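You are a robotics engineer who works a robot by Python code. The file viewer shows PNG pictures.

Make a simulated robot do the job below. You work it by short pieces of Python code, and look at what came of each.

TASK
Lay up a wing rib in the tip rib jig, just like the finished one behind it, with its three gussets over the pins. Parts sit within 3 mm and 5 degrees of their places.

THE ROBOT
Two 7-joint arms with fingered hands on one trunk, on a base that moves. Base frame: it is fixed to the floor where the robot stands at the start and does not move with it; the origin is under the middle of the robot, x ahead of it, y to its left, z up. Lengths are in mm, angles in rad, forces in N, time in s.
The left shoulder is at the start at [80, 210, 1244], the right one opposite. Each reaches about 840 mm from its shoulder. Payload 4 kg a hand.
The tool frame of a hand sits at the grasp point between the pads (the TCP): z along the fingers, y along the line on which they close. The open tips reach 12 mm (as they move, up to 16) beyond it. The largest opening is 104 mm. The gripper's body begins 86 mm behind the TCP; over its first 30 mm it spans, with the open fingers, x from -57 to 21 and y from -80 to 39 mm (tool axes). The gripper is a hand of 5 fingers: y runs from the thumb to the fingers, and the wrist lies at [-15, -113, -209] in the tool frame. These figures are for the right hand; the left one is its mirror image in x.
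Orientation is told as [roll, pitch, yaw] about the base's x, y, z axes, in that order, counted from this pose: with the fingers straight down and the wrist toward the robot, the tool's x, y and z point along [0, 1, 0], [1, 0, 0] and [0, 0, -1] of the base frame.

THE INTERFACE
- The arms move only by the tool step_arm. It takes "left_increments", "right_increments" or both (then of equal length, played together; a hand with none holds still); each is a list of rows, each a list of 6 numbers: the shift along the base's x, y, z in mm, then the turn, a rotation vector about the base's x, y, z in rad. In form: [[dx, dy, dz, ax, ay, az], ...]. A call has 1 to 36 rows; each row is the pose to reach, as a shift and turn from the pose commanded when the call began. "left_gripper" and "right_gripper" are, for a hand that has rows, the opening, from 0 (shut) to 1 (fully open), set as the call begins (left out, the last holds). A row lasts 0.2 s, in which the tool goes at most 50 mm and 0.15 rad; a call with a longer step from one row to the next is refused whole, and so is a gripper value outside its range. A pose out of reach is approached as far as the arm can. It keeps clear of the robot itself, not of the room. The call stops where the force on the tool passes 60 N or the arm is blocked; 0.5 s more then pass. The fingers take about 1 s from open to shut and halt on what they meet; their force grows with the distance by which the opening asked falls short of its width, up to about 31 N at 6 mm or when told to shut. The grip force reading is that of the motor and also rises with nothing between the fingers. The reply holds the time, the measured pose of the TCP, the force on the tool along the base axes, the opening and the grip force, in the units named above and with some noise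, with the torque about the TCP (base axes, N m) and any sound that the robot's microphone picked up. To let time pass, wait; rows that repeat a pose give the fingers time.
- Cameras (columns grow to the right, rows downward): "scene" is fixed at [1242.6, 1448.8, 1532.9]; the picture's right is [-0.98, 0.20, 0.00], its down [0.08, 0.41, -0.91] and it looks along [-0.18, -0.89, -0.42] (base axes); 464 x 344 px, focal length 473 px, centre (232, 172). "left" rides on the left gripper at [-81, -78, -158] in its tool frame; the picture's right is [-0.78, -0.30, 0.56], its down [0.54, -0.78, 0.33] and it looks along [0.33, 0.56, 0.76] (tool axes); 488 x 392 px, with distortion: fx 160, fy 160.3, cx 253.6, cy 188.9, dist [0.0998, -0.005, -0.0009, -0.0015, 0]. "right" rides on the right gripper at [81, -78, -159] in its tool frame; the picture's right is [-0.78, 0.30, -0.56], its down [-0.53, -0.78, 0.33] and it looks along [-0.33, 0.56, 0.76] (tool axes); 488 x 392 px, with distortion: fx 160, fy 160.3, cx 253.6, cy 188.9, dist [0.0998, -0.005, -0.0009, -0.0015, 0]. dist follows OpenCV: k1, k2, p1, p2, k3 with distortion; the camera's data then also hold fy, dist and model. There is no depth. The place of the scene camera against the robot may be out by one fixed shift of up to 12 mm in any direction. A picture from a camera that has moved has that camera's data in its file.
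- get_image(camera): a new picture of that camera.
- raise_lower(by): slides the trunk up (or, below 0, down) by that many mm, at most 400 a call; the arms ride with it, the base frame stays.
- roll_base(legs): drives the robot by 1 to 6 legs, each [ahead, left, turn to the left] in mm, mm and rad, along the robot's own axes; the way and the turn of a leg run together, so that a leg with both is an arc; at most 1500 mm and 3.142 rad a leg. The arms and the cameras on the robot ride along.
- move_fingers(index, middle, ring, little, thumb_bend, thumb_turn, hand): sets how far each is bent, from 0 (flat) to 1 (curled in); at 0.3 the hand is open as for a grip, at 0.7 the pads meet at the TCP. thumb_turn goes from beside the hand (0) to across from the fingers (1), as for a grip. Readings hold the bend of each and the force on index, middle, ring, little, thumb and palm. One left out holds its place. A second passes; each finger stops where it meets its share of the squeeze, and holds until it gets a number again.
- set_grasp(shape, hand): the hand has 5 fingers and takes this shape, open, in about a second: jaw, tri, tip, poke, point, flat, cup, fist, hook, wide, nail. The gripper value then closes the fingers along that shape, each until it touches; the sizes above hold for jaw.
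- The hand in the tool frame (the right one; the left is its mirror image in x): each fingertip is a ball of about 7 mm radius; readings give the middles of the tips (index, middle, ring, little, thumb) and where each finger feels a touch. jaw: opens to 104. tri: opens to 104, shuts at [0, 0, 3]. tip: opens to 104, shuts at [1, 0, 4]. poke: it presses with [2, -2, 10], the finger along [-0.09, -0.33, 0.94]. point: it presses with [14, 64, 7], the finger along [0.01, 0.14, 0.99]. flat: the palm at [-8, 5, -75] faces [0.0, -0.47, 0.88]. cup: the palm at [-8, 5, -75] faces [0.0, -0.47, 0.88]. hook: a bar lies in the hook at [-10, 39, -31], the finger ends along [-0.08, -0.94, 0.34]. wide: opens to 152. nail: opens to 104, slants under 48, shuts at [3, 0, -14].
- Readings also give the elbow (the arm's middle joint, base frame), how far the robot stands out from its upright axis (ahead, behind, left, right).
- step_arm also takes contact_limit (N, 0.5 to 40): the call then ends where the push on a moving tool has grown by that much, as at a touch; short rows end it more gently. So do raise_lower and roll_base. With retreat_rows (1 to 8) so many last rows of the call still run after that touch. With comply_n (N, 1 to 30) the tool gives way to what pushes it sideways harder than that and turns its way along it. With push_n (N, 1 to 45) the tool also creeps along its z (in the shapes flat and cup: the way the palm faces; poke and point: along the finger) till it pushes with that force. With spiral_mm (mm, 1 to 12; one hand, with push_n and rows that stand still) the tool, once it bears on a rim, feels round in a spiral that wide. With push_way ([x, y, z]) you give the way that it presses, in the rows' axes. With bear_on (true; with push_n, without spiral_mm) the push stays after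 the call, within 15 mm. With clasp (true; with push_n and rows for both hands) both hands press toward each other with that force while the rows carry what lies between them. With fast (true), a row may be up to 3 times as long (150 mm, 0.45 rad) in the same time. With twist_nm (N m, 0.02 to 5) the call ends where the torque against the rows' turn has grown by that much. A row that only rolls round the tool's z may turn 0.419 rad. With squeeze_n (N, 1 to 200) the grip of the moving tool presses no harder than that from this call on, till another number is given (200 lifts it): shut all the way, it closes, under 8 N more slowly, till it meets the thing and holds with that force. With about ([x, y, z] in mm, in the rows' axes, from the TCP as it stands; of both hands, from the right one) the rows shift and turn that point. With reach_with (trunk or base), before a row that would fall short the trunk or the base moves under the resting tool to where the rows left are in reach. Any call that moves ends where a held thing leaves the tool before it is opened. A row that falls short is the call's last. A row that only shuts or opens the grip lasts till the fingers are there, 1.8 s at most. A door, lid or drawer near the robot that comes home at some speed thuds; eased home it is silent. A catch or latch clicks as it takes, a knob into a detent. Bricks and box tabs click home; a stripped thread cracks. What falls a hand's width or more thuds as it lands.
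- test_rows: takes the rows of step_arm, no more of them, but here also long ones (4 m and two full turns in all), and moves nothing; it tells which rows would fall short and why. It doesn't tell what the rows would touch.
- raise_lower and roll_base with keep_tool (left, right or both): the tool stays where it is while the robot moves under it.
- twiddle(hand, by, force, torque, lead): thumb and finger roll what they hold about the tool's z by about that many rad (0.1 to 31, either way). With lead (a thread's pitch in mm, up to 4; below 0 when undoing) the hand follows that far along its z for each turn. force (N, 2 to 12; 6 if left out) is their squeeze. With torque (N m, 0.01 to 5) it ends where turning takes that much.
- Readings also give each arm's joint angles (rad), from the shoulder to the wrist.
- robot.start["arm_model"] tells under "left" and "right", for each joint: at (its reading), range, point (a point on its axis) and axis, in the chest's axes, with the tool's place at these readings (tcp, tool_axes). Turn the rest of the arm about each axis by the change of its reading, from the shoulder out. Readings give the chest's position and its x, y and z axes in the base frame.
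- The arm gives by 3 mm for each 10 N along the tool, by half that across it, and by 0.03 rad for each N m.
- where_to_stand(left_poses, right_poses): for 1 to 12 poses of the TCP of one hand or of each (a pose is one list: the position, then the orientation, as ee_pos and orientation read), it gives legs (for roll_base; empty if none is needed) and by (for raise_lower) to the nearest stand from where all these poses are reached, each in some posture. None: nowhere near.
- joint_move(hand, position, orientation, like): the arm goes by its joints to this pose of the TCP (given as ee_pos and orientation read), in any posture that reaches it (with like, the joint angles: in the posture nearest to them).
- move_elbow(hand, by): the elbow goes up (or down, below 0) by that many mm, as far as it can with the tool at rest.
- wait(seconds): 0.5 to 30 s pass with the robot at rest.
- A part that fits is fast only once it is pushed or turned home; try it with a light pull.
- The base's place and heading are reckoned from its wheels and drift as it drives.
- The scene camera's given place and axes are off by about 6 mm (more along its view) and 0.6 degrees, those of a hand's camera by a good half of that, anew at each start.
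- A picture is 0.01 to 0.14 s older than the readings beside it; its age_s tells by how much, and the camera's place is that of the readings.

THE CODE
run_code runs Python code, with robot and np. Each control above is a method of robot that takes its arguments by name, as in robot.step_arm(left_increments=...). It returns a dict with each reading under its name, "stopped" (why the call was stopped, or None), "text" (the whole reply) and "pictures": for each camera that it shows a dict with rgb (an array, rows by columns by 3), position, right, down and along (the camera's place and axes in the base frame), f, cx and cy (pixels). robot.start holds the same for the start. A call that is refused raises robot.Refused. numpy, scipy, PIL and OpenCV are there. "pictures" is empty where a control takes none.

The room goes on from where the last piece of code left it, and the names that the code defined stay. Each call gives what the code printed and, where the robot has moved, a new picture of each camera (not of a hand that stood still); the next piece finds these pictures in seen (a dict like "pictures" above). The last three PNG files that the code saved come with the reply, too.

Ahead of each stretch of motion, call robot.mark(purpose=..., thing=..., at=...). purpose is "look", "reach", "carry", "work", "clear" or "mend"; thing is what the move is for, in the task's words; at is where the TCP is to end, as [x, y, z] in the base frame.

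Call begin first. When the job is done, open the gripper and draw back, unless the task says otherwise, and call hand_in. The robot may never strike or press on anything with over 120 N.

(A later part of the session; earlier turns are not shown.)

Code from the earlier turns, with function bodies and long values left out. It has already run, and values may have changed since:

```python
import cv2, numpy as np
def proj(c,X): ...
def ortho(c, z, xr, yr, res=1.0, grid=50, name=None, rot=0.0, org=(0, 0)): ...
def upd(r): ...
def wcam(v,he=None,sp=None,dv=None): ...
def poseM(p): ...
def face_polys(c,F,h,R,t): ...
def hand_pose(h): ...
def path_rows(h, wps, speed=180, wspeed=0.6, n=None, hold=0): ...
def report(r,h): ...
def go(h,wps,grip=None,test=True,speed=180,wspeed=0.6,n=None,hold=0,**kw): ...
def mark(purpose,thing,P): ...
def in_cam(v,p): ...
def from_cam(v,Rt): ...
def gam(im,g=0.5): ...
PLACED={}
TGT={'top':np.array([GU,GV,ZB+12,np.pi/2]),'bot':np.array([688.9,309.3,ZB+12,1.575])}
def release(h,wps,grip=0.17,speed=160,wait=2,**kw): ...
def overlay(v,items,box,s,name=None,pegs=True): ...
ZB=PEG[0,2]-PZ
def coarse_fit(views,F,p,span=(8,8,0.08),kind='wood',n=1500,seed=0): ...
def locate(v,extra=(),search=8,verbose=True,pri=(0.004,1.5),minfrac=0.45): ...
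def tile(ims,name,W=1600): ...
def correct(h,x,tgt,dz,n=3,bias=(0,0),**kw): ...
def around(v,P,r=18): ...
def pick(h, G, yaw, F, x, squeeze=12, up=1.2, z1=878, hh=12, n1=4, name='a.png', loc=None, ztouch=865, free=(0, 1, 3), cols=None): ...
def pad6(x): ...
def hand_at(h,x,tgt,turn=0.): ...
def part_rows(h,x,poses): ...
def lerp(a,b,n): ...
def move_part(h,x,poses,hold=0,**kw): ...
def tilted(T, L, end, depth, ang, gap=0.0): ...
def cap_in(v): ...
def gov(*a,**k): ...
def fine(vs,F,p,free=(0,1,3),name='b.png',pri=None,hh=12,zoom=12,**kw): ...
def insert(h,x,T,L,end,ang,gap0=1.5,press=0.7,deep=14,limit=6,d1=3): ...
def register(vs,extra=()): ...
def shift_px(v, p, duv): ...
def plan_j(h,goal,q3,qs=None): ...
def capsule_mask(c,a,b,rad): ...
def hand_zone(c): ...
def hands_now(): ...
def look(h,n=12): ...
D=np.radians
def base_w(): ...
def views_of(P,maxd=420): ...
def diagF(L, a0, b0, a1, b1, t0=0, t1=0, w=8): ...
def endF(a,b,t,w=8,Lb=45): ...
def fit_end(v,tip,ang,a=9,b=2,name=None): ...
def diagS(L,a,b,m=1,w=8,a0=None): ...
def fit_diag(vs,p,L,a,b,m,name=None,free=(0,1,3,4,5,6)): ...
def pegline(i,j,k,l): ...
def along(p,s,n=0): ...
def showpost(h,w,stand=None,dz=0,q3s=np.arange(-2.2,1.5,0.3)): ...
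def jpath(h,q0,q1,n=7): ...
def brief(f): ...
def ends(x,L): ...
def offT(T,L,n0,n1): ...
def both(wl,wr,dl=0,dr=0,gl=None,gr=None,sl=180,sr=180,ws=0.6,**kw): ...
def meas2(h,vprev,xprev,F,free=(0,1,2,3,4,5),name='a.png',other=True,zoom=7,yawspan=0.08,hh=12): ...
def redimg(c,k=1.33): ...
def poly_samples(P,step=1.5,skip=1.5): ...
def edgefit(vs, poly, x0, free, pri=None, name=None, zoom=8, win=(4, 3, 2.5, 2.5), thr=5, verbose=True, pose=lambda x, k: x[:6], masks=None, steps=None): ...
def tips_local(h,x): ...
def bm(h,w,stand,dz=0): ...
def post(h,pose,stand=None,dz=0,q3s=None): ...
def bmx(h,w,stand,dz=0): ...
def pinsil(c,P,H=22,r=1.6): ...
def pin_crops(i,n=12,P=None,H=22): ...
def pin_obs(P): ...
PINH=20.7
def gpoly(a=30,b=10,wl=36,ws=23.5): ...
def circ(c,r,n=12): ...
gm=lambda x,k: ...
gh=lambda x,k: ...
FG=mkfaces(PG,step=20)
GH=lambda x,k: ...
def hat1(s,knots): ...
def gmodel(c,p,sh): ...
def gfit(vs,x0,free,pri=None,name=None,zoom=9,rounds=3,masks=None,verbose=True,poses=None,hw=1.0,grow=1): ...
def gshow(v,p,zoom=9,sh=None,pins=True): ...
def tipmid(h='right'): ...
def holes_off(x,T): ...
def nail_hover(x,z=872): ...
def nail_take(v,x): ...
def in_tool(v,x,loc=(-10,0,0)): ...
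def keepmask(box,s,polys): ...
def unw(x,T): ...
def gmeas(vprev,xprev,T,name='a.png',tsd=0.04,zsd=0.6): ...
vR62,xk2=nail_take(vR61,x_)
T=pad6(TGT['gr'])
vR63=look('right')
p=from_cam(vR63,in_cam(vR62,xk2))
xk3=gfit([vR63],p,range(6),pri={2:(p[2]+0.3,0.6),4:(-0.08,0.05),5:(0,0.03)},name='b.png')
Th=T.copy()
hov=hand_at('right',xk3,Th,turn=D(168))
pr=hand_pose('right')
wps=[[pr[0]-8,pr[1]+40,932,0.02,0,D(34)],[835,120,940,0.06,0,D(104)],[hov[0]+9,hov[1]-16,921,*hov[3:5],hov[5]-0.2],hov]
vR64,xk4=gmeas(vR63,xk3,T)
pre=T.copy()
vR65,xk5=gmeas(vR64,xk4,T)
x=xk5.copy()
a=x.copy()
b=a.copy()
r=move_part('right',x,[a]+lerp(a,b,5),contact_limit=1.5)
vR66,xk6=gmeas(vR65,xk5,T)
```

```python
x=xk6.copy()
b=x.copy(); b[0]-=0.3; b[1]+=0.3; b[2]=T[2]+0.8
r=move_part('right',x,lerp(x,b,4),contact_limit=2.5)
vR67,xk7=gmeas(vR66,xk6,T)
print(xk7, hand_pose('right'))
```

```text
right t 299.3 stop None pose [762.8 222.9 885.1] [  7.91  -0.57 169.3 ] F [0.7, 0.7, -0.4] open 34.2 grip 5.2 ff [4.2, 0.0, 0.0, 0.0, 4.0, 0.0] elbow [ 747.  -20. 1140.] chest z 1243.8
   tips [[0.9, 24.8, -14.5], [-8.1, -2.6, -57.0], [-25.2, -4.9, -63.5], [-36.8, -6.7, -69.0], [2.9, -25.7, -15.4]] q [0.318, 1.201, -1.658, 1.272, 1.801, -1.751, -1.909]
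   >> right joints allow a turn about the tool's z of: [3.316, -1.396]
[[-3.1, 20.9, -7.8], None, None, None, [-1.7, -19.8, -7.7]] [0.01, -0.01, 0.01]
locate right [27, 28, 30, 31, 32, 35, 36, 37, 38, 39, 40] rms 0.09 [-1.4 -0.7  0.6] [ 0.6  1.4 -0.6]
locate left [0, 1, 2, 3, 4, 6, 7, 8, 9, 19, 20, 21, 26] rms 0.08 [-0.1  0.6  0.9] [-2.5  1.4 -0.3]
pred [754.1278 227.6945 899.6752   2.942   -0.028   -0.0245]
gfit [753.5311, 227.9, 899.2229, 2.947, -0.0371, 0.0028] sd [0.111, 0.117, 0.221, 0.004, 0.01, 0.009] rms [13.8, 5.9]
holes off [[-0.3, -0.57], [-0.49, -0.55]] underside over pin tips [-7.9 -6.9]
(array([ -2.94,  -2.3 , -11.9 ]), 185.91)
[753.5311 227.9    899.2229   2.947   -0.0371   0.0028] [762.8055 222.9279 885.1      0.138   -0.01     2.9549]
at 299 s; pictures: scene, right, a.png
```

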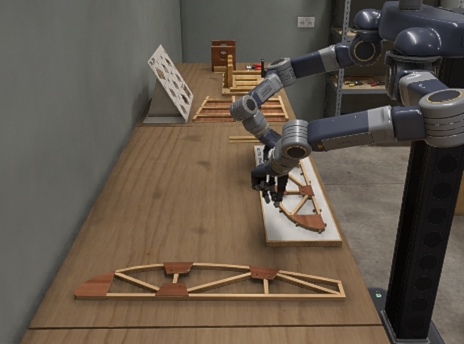

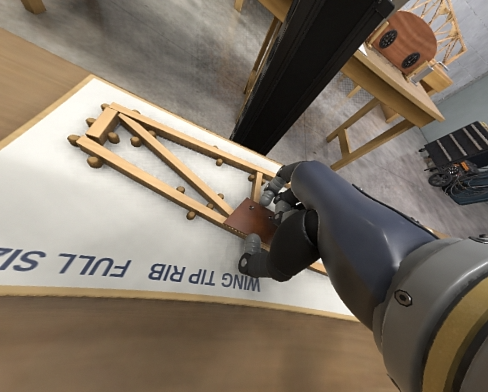

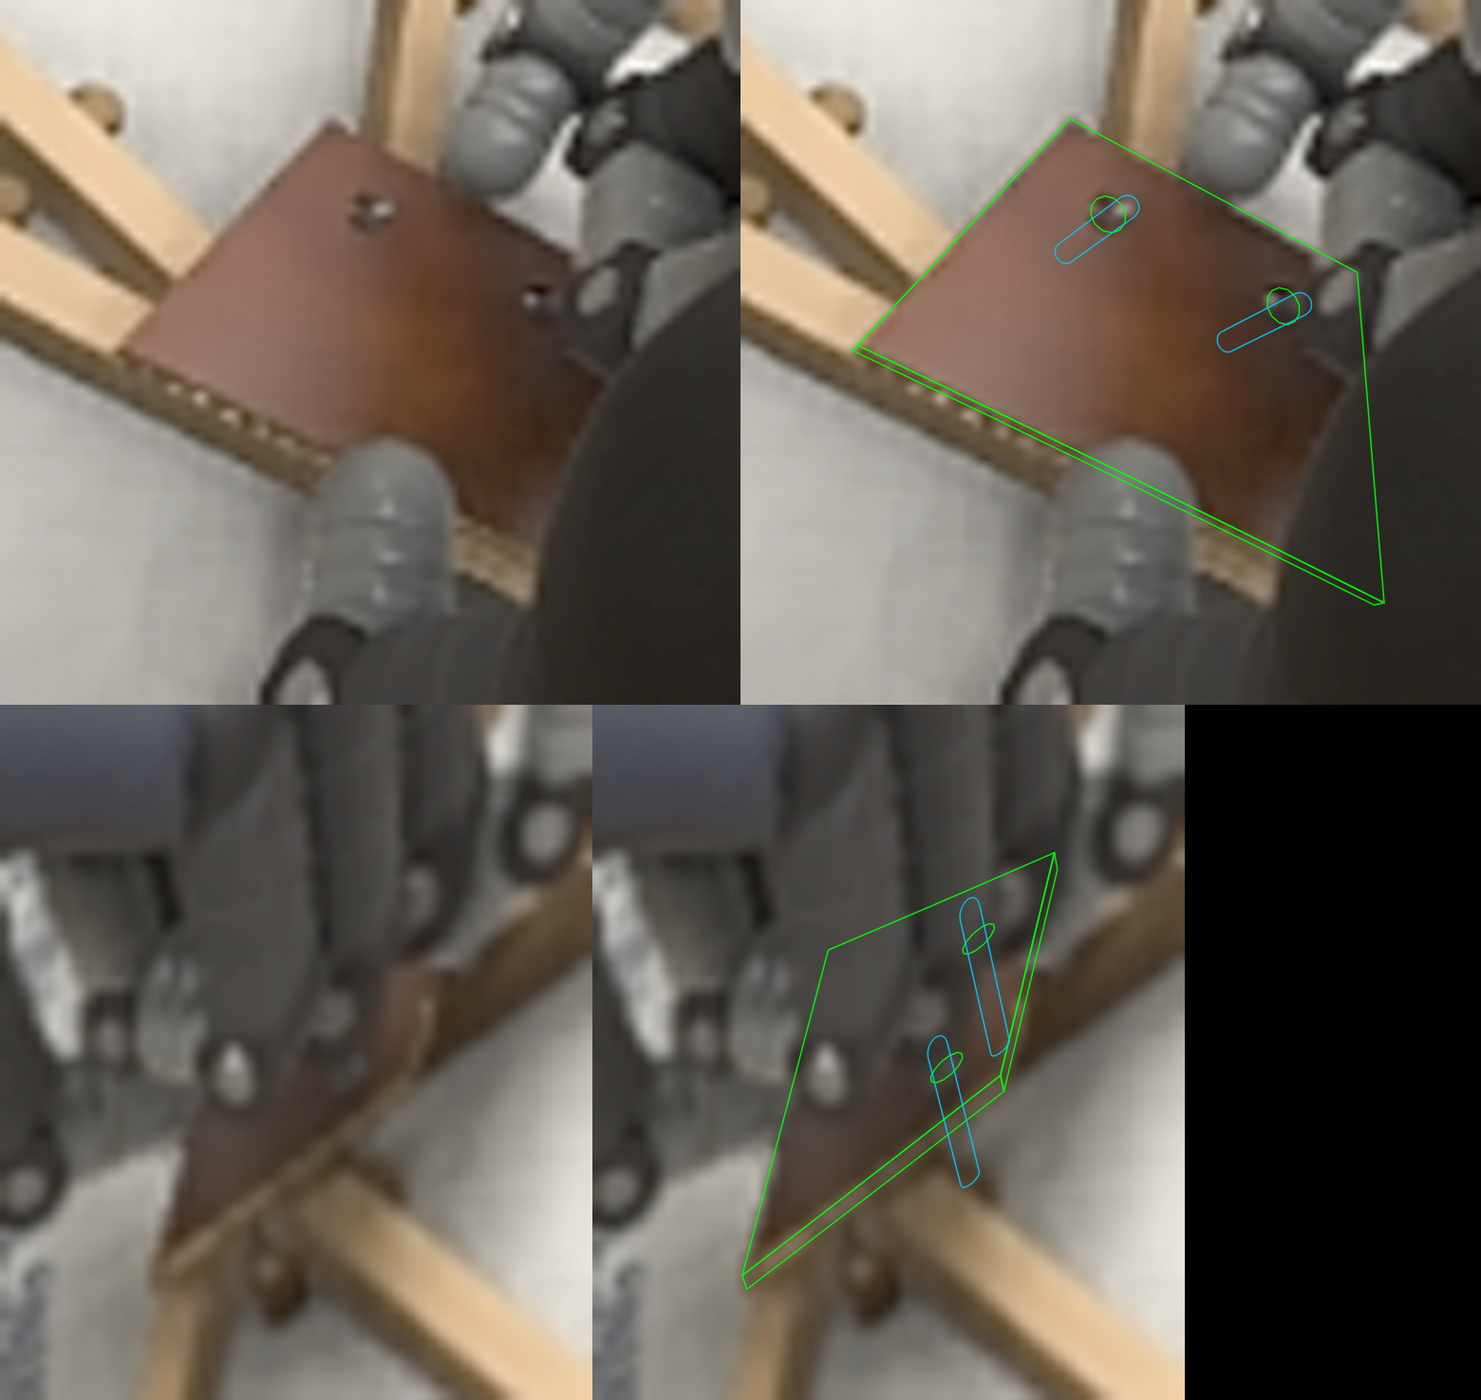

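```python
hp=hand_pose('right')
P=[hp[0],hp[1],925,hp[3],hp[4],hp[5]]
mark('clear','third gusset',P)
r=release('right',[P],grip=0.45,speed=110,wait=3)
vR68=look('right'); vL68=look('left')
print(type(vR68))
import inspect
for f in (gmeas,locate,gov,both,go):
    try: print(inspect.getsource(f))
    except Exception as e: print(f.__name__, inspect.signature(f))
```

```text
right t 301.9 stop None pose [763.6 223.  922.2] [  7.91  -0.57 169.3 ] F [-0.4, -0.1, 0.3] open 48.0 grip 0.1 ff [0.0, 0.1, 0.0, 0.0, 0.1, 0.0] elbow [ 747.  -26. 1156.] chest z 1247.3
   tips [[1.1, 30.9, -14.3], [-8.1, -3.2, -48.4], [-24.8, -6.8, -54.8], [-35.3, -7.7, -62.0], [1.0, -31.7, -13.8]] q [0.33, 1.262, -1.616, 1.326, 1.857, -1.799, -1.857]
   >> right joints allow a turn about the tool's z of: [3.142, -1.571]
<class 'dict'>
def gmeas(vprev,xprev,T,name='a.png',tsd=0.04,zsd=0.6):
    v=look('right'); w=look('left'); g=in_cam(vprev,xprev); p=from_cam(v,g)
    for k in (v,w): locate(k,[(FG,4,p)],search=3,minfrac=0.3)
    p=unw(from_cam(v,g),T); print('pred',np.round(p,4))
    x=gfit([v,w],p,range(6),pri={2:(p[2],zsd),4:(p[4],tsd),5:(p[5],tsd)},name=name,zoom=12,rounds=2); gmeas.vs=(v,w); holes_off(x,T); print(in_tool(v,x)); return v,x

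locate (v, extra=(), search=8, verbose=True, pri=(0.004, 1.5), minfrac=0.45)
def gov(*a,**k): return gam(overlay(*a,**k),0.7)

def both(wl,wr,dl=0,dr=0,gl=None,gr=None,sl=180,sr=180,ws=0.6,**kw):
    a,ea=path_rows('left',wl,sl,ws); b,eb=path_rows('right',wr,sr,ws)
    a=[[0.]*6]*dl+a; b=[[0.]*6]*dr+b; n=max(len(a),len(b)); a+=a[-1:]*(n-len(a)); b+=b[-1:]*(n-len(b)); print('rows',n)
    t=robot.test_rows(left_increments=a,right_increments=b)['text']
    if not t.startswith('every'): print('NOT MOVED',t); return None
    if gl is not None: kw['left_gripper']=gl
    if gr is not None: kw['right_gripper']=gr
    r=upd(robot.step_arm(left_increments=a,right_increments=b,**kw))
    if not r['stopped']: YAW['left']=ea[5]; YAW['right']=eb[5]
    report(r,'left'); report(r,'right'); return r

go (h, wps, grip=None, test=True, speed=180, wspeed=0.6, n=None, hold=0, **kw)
at 302 s; pictures: scene, right
```

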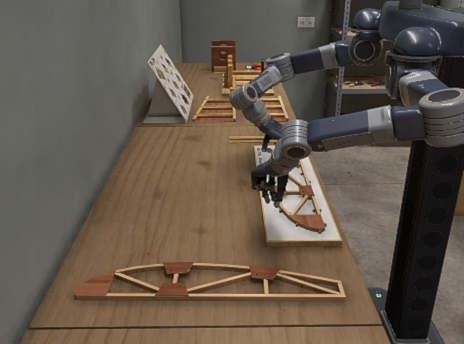

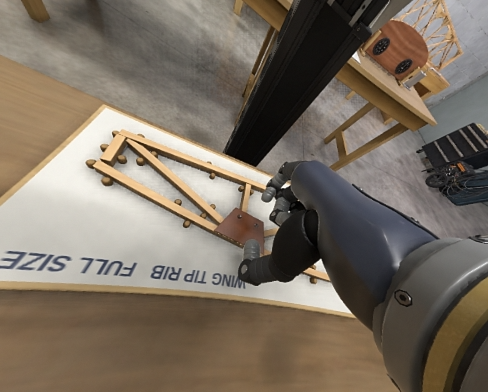

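```python
for k in (vR68,vL68): locate(k,[(FG,4,T)],search=3,minfrac=0.3)
xg=gfit([vR68,vL68],T,range(6),name='a.png')
print(np.round(xg-T,3)); holes_off(xg,T)
print({k:(np.round(v[2],2) if isinstance(v,(tuple,list)) else v) for k,v in PLACED.items()})
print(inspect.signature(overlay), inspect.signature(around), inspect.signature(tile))
print(hand_pose('left'),hand_pose('right'))
```

```text
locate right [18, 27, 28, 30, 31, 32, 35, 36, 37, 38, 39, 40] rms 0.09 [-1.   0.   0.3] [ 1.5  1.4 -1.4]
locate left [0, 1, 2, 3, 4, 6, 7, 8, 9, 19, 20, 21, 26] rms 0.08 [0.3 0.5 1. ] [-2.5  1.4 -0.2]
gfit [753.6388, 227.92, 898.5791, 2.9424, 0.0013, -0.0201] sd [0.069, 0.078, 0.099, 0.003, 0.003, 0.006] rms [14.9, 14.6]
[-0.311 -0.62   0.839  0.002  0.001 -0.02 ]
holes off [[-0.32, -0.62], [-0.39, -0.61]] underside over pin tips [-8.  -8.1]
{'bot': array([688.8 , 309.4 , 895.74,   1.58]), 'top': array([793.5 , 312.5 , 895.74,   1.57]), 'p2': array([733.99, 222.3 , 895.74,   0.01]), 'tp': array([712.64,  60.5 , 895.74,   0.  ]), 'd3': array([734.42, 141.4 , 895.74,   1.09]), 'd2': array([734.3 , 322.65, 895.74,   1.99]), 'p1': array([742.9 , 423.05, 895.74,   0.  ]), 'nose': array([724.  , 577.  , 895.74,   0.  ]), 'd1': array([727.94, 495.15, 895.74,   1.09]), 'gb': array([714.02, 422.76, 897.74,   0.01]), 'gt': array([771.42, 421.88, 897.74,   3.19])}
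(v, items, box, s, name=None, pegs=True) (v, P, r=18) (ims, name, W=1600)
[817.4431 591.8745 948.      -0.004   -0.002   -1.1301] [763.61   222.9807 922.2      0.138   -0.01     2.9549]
at 302 s; pictures: a.png
```

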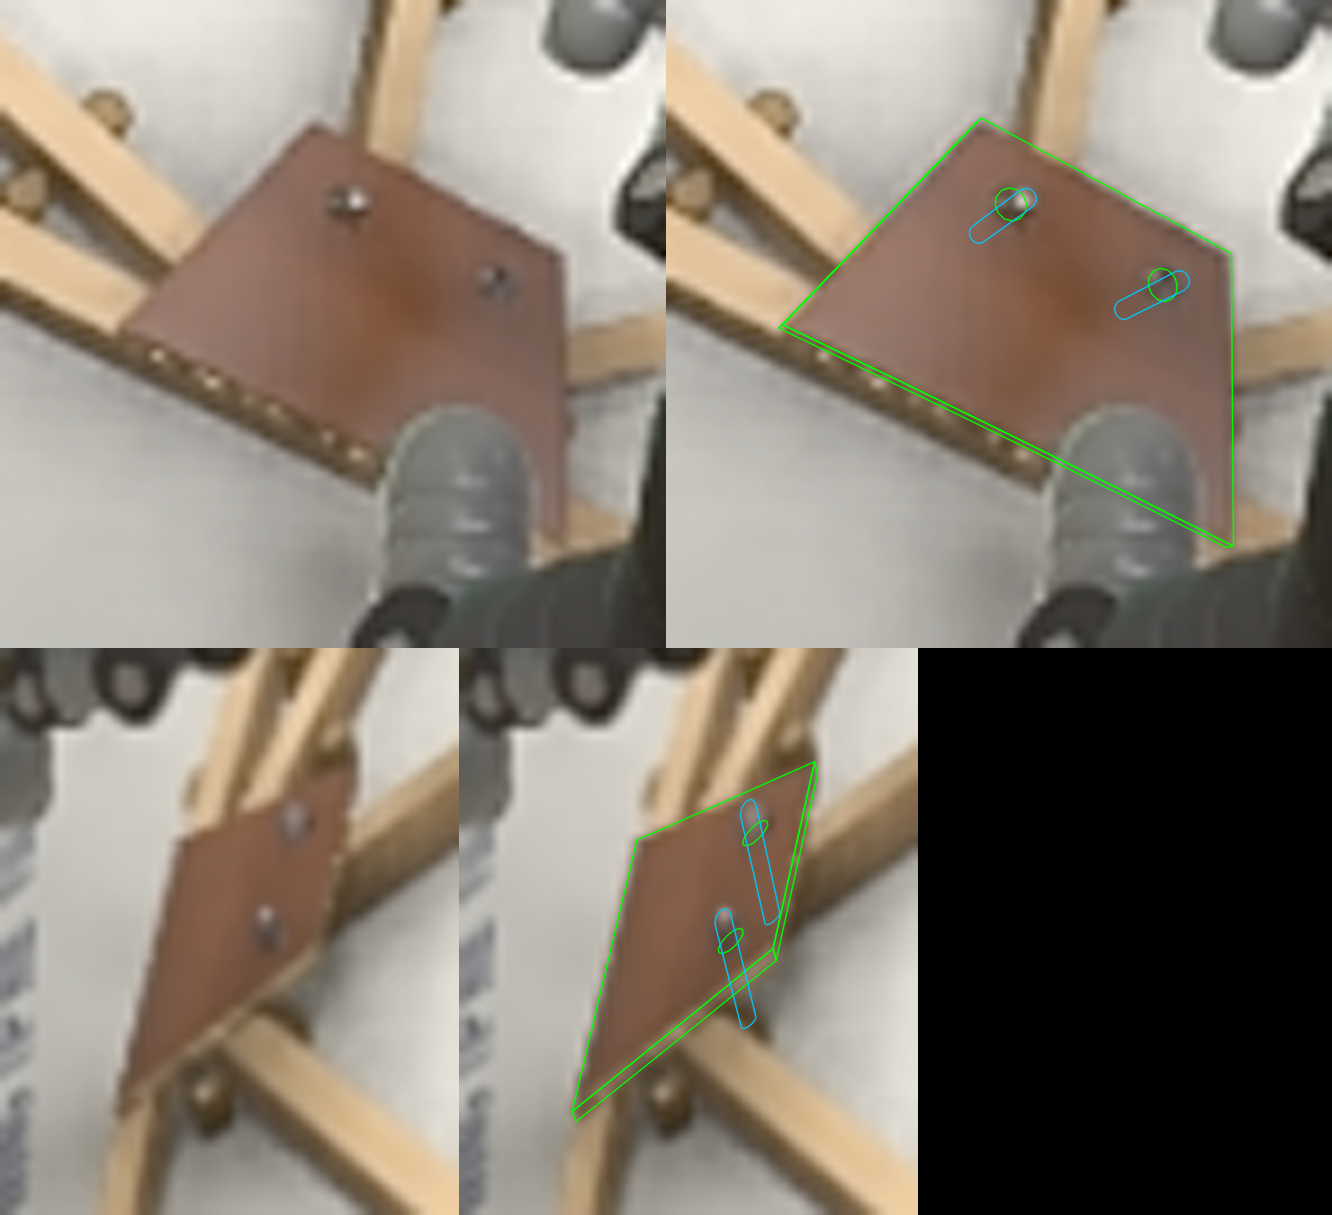

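```python
print(PLACED['gb'][1], PLACED['gb'][0] is FG)
PLACED['gr']=(FG,PLACED['gb'][1],np.array([xg[0],xg[1],T[2],xg[3]]))
hp=hand_pose('right'); hl=hand_pose('left')
wr=[[760,215,975,hp[3]*0.7,0,D(160)],[700,110,1060,0,0,D(85)]]
wl=[[805,595,985,0,0,D(-65)],[730,600,1060,0,0,D(-65)]]
a,ea=path_rows('left',wl,140,0.6); b,eb=path_rows('right',wr,180,0.6)
print(len(a),len(b))
n=max(len(a),len(b)); a+=a[-1:]*(n-len(a)); b+=b[-1:]*(n-len(b))
print(robot.test_rows(left_increments=a,right_increments=b)['text'])
print(np.round(b[:5],2))
```

```text
2.2 True
7 18
every row is in reach
left fingertips at the last pose, as now bent (base frame): [[829.0, 430.0, 1057.0], [846.0, 434.0, 1057.0], [857.0, 458.0, 1117.0], [867.0, 462.0, 1123.0], [831.0, 458.0, 1058.0]]
right fingertips at the last pose, as now bent (base frame): [[721.0, 1.0, 1075.0], [720.0, -34.0, 1109.0], [736.0, -43.0, 1116.0], [746.0, -47.0, 1123.0], [704.0, -60.0, 1075.0]]
[[-0.13 -0.22  2.67  0.   -0.   -0.01]
 [-0.58 -0.93 10.83  0.01 -0.01 -0.03]
 [-1.52 -2.3  24.39  0.01 -0.01 -0.06]
 [-3.22 -4.65 41.52  0.03 -0.02 -0.11]
 [-5.88 -8.28 56.32  0.04 -0.03 -0.19]]
at 302 s; pictures: scene
```

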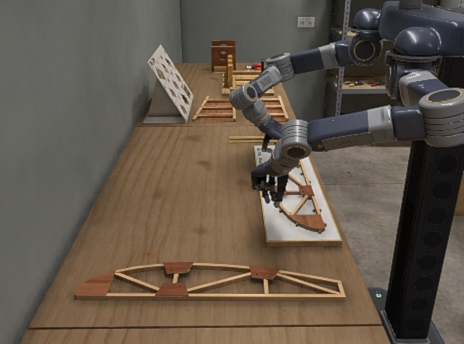

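```python
mark('clear','wing rib in the tip rib jig',wr[-1])
r=both(wl,wr,gl=0.8,gr=0.8,sl=110,sr=180)
vR69=look('right'); vL69=look('left')
items=list(PLACED.values())
for k in (vR69,vL69): locate(k,[],search=4,minfrac=0.3)
import cv2
ims=[]
for k in (vR69,vL69):
    P=np.array([[u,v_,895] for u in (670,815) for v_ in (40,630)])
    print([n for n in k.keys()])
```

```text
rows 18
left t 306.1 stop None pose [ 729.4  597.9 1059.4] [ -0.23  -0.17 -64.86] F [-0.2, -0.4, 0.7] open 85.0 grip 0.1 ff [0.0, 0.0, 0.0, 0.0, 0.0, 0.1] elbow [ 418.  795. 1305.] chest z 1244.8
   tips [[-8.3, 49.5, 3.5], [8.6, 47.6, 4.5], [24.8, -6.8, -56.2], [36.2, -8.4, -62.4], [0.3, -49.5, 2.8]] q [1.745, 1.761, -1.599, 1.997, 2.29, -1.094, -1.054]
   >> left joints allow a turn about the tool's z of: [1.92, 0.0]
   >> right joints allow a turn about the tool's z of: [0.873, -2.967]
right t 306.1 stop None pose [ 699.9  107.7 1060.9] [-0.06  0.   85.37] F [-0.4, 0.8, 0.7] open 83.1 grip 0.1 ff [0.0, 0.1, 0.1, 0.0, 0.0, 0.0] elbow [ 503. -206. 1178.] chest z 1244.8
   tips [[-0.4, 49.0, 4.2], [-8.1, -3.2, -48.4], [-24.8, -6.8, -54.8], [-35.3, -7.7, -62.0], [0.1, -49.2, 3.5]] q [1.447, 1.361, -1.34, 2.166, 1.976, -1.412, -0.77]
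   >> left joints allow a turn about the tool's z of: [1.92, 0.0]
   >> right joints allow a turn about the tool's z of: [0.873, -2.967]
locate right [2, 8, 19, 20, 28, 31, 32, 33, 35, 36, 37, 38, 39, 40, 41] rms 0.12 [-2.8 -0.6  1. ] [ 0.2 -0.2  1.7]
locate left [0, 1, 2, 3, 7, 8, 9, 19, 20, 21, 32, 33, 41] rms 0.09 [-0.   2.8  1. ] [-1.  -0.1  0.2]
['name', 'cam', 'stand', 'dv', 'obs', 'tcp', 'ori', 'tips', '_c', 'pd']
['name', 'cam', 'stand', 'dv', 'obs', 'tcp', 'ori', 'tips', '_c', 'pd']
at 306 s; pictures: scene, right, left
```

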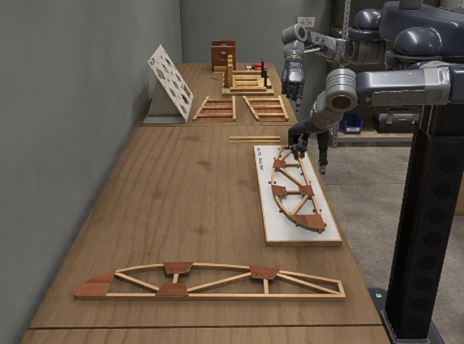

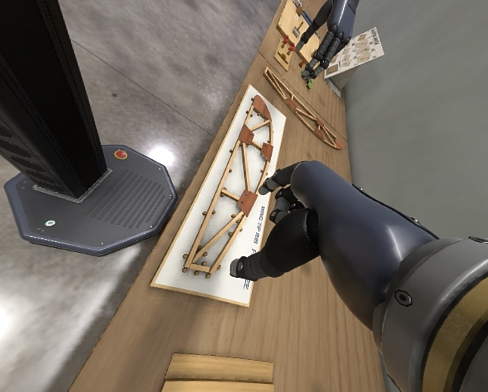

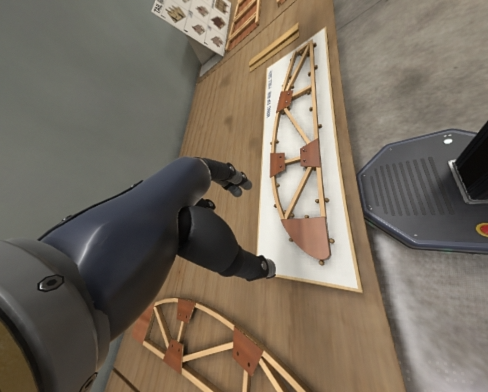

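```python
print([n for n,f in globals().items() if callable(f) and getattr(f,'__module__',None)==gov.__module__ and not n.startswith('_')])
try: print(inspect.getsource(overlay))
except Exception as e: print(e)
i1=gov(vL69,items,(245,20,365,290),4)
i2=gov(vR69,items,(165,80,295,295),5)
i3=gov(vL69,[],(245,20,365,290),4,pegs=False)
tile([i3,i1,i2],'a.png',W=1700)
sc=robot.get_image(camera='scene')['pictures']['scene']['rgb']
s0=robot.start['pictures']['scene']['rgb']
from PIL import Image
Image.fromarray(np.hstack([cv2.resize(z[30:330,50:360],None,fx=2.6,fy=2.6,interpolation=cv2.INTER_CUBIC) for z in (s0,sc)])).save('b.png')
```

```text
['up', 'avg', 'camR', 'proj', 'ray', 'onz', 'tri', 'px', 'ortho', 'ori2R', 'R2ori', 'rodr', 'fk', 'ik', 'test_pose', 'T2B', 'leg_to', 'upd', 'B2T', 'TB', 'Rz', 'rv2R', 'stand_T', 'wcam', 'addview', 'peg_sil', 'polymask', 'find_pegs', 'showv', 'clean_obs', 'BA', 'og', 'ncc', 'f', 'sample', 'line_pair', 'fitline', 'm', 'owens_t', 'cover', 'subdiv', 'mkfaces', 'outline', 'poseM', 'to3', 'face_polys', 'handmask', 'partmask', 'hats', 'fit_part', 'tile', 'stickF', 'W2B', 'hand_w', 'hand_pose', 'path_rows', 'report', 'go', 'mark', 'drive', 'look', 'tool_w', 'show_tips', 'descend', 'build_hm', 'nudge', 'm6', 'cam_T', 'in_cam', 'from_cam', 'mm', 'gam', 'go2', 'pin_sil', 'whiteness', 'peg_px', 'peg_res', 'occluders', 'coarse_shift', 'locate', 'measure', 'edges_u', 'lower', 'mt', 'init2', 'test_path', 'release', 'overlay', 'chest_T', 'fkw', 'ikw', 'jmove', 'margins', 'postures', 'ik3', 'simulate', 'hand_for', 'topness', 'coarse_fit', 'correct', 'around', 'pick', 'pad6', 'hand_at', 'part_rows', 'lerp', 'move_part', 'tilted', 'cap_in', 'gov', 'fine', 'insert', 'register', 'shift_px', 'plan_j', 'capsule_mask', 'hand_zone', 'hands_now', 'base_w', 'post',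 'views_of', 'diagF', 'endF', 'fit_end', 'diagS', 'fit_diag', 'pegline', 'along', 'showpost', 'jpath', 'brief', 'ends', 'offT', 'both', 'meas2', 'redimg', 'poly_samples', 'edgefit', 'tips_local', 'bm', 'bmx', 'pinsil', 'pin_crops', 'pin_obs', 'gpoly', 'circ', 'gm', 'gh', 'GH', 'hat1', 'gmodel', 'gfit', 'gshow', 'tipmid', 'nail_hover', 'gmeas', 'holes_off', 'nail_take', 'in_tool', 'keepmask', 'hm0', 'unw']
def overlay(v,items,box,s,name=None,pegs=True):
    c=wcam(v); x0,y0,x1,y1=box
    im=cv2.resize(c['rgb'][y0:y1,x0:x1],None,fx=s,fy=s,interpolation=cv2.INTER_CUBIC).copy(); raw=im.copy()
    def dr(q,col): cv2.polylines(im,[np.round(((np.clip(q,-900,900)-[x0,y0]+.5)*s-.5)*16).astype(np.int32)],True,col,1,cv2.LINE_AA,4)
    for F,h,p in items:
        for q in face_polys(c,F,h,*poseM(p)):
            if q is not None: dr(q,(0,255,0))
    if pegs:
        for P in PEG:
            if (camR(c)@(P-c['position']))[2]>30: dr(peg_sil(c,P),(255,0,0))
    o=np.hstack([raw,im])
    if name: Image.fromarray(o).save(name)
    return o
at 306 s; pictures: a.png, b.png
```

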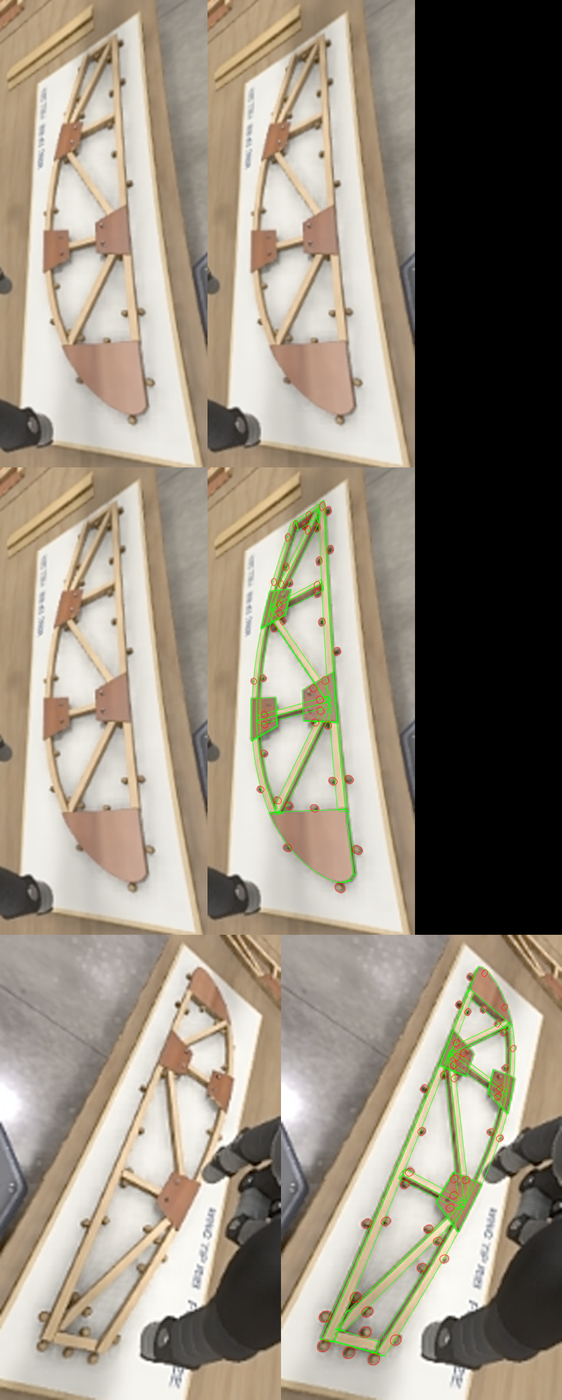

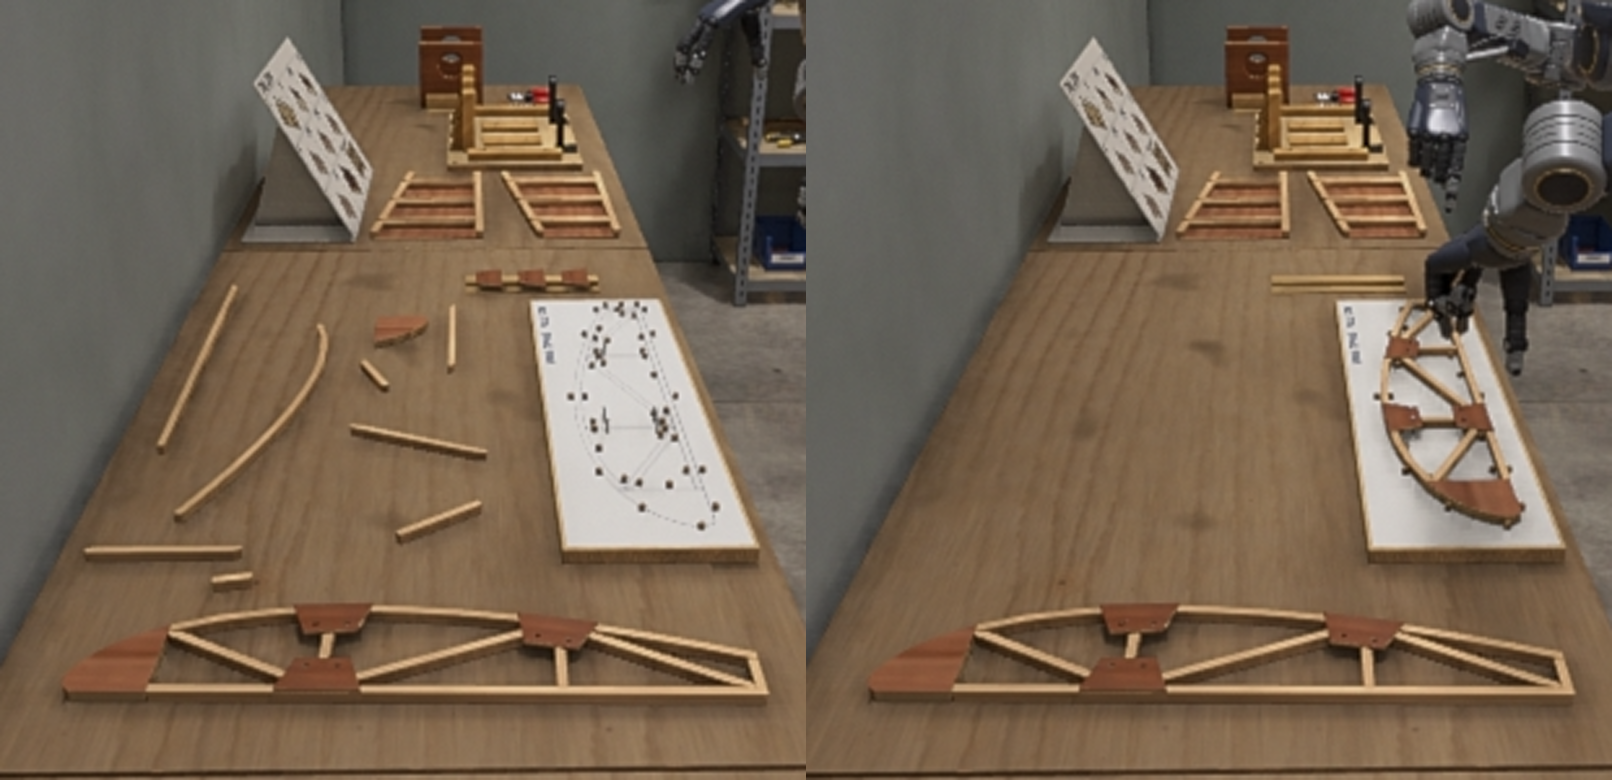

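```python
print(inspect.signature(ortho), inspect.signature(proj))
def top(c,U,V,z):
    P=np.stack([U,V,np.full_like(U,z)],-1).reshape(-1,3)
    q=proj(c,P).reshape(U.shape+(2,)).astype(np.float32)
    return cv2.remap(c['rgb'],q[...,0],q[...,1],cv2.INTER_CUBIC)
S=2.8
vs=np.arange(640,35,-1/S); us=np.arange(815,670,-1/S)
V,U=np.meshgrid(vs,us)
outs=[]
for k in (vL69,vR69):
    c=wcam(k); im=top(c,U,V,896.5).copy()
    im2=im.copy()
    for F,h,p in items:
        for q in face_polys(c,F,h,*poseM(p)):
            pass
    outs.append(gam(im,0.8))
for u0 in range(680,815,20):
    pass
sv=look('scene') if False else None
Image.fromarray(np.vstack(outs)).save('a.png')
print({k:np.round(v,2) for k,v in TGT.items()} if isinstance(TGT,dict) else TGT)
```

```text
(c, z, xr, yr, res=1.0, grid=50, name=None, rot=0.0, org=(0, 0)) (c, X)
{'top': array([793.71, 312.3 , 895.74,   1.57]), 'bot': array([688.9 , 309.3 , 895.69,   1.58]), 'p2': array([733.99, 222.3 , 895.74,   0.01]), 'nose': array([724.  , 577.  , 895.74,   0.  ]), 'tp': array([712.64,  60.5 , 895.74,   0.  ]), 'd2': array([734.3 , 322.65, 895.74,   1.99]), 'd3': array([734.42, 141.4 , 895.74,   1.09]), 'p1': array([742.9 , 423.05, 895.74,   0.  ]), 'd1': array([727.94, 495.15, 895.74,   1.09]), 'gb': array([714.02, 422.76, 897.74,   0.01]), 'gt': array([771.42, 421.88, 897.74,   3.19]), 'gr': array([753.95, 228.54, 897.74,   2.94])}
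at 306 s; pictures: a.png
```

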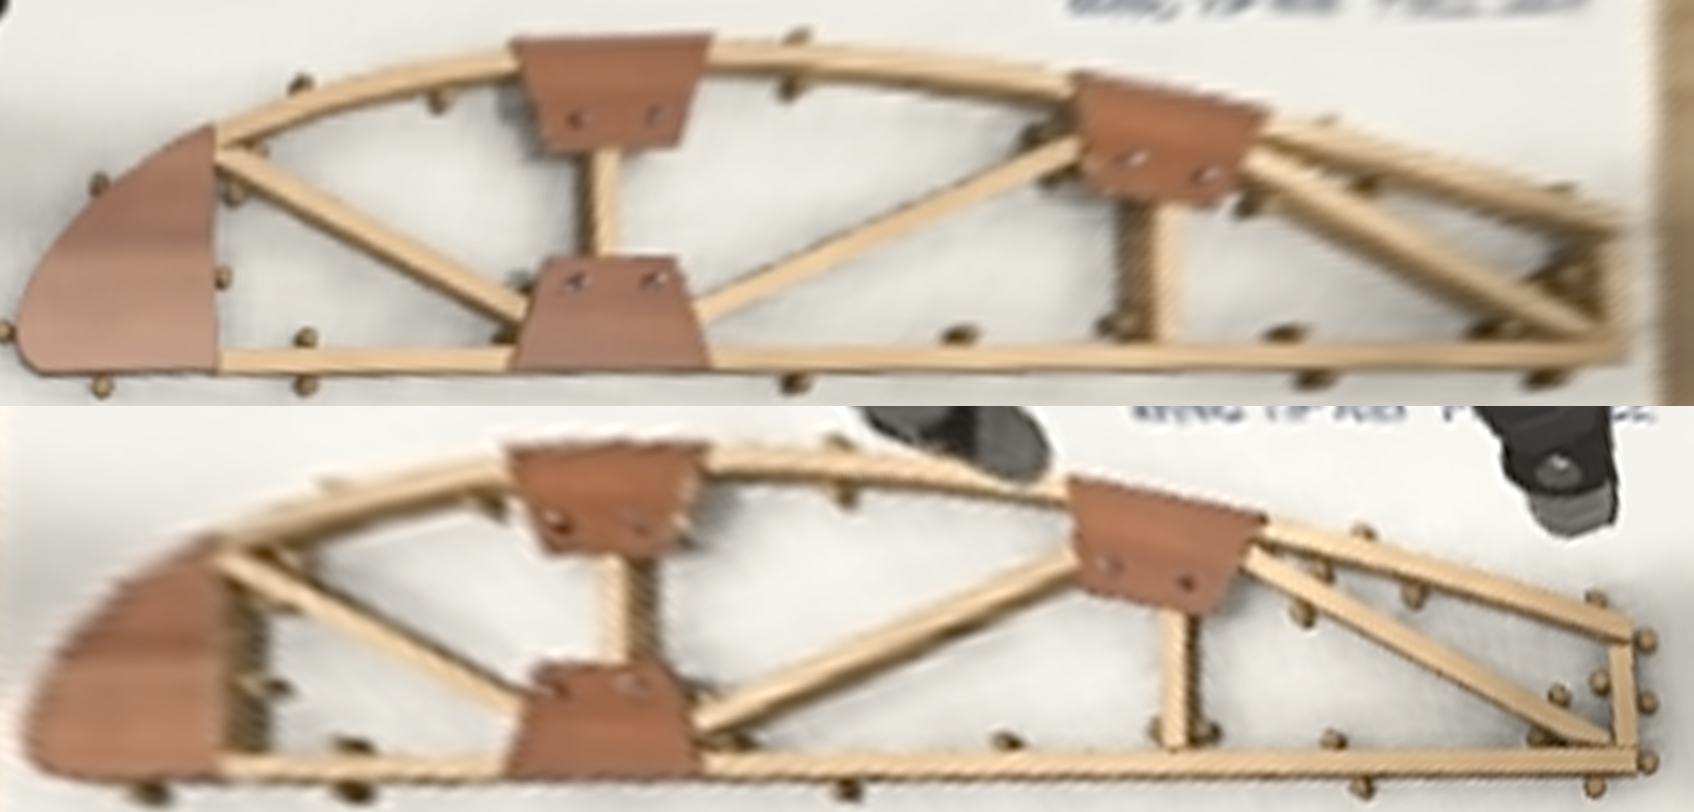

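Request:
hand_in()

```text
Handed in.
```

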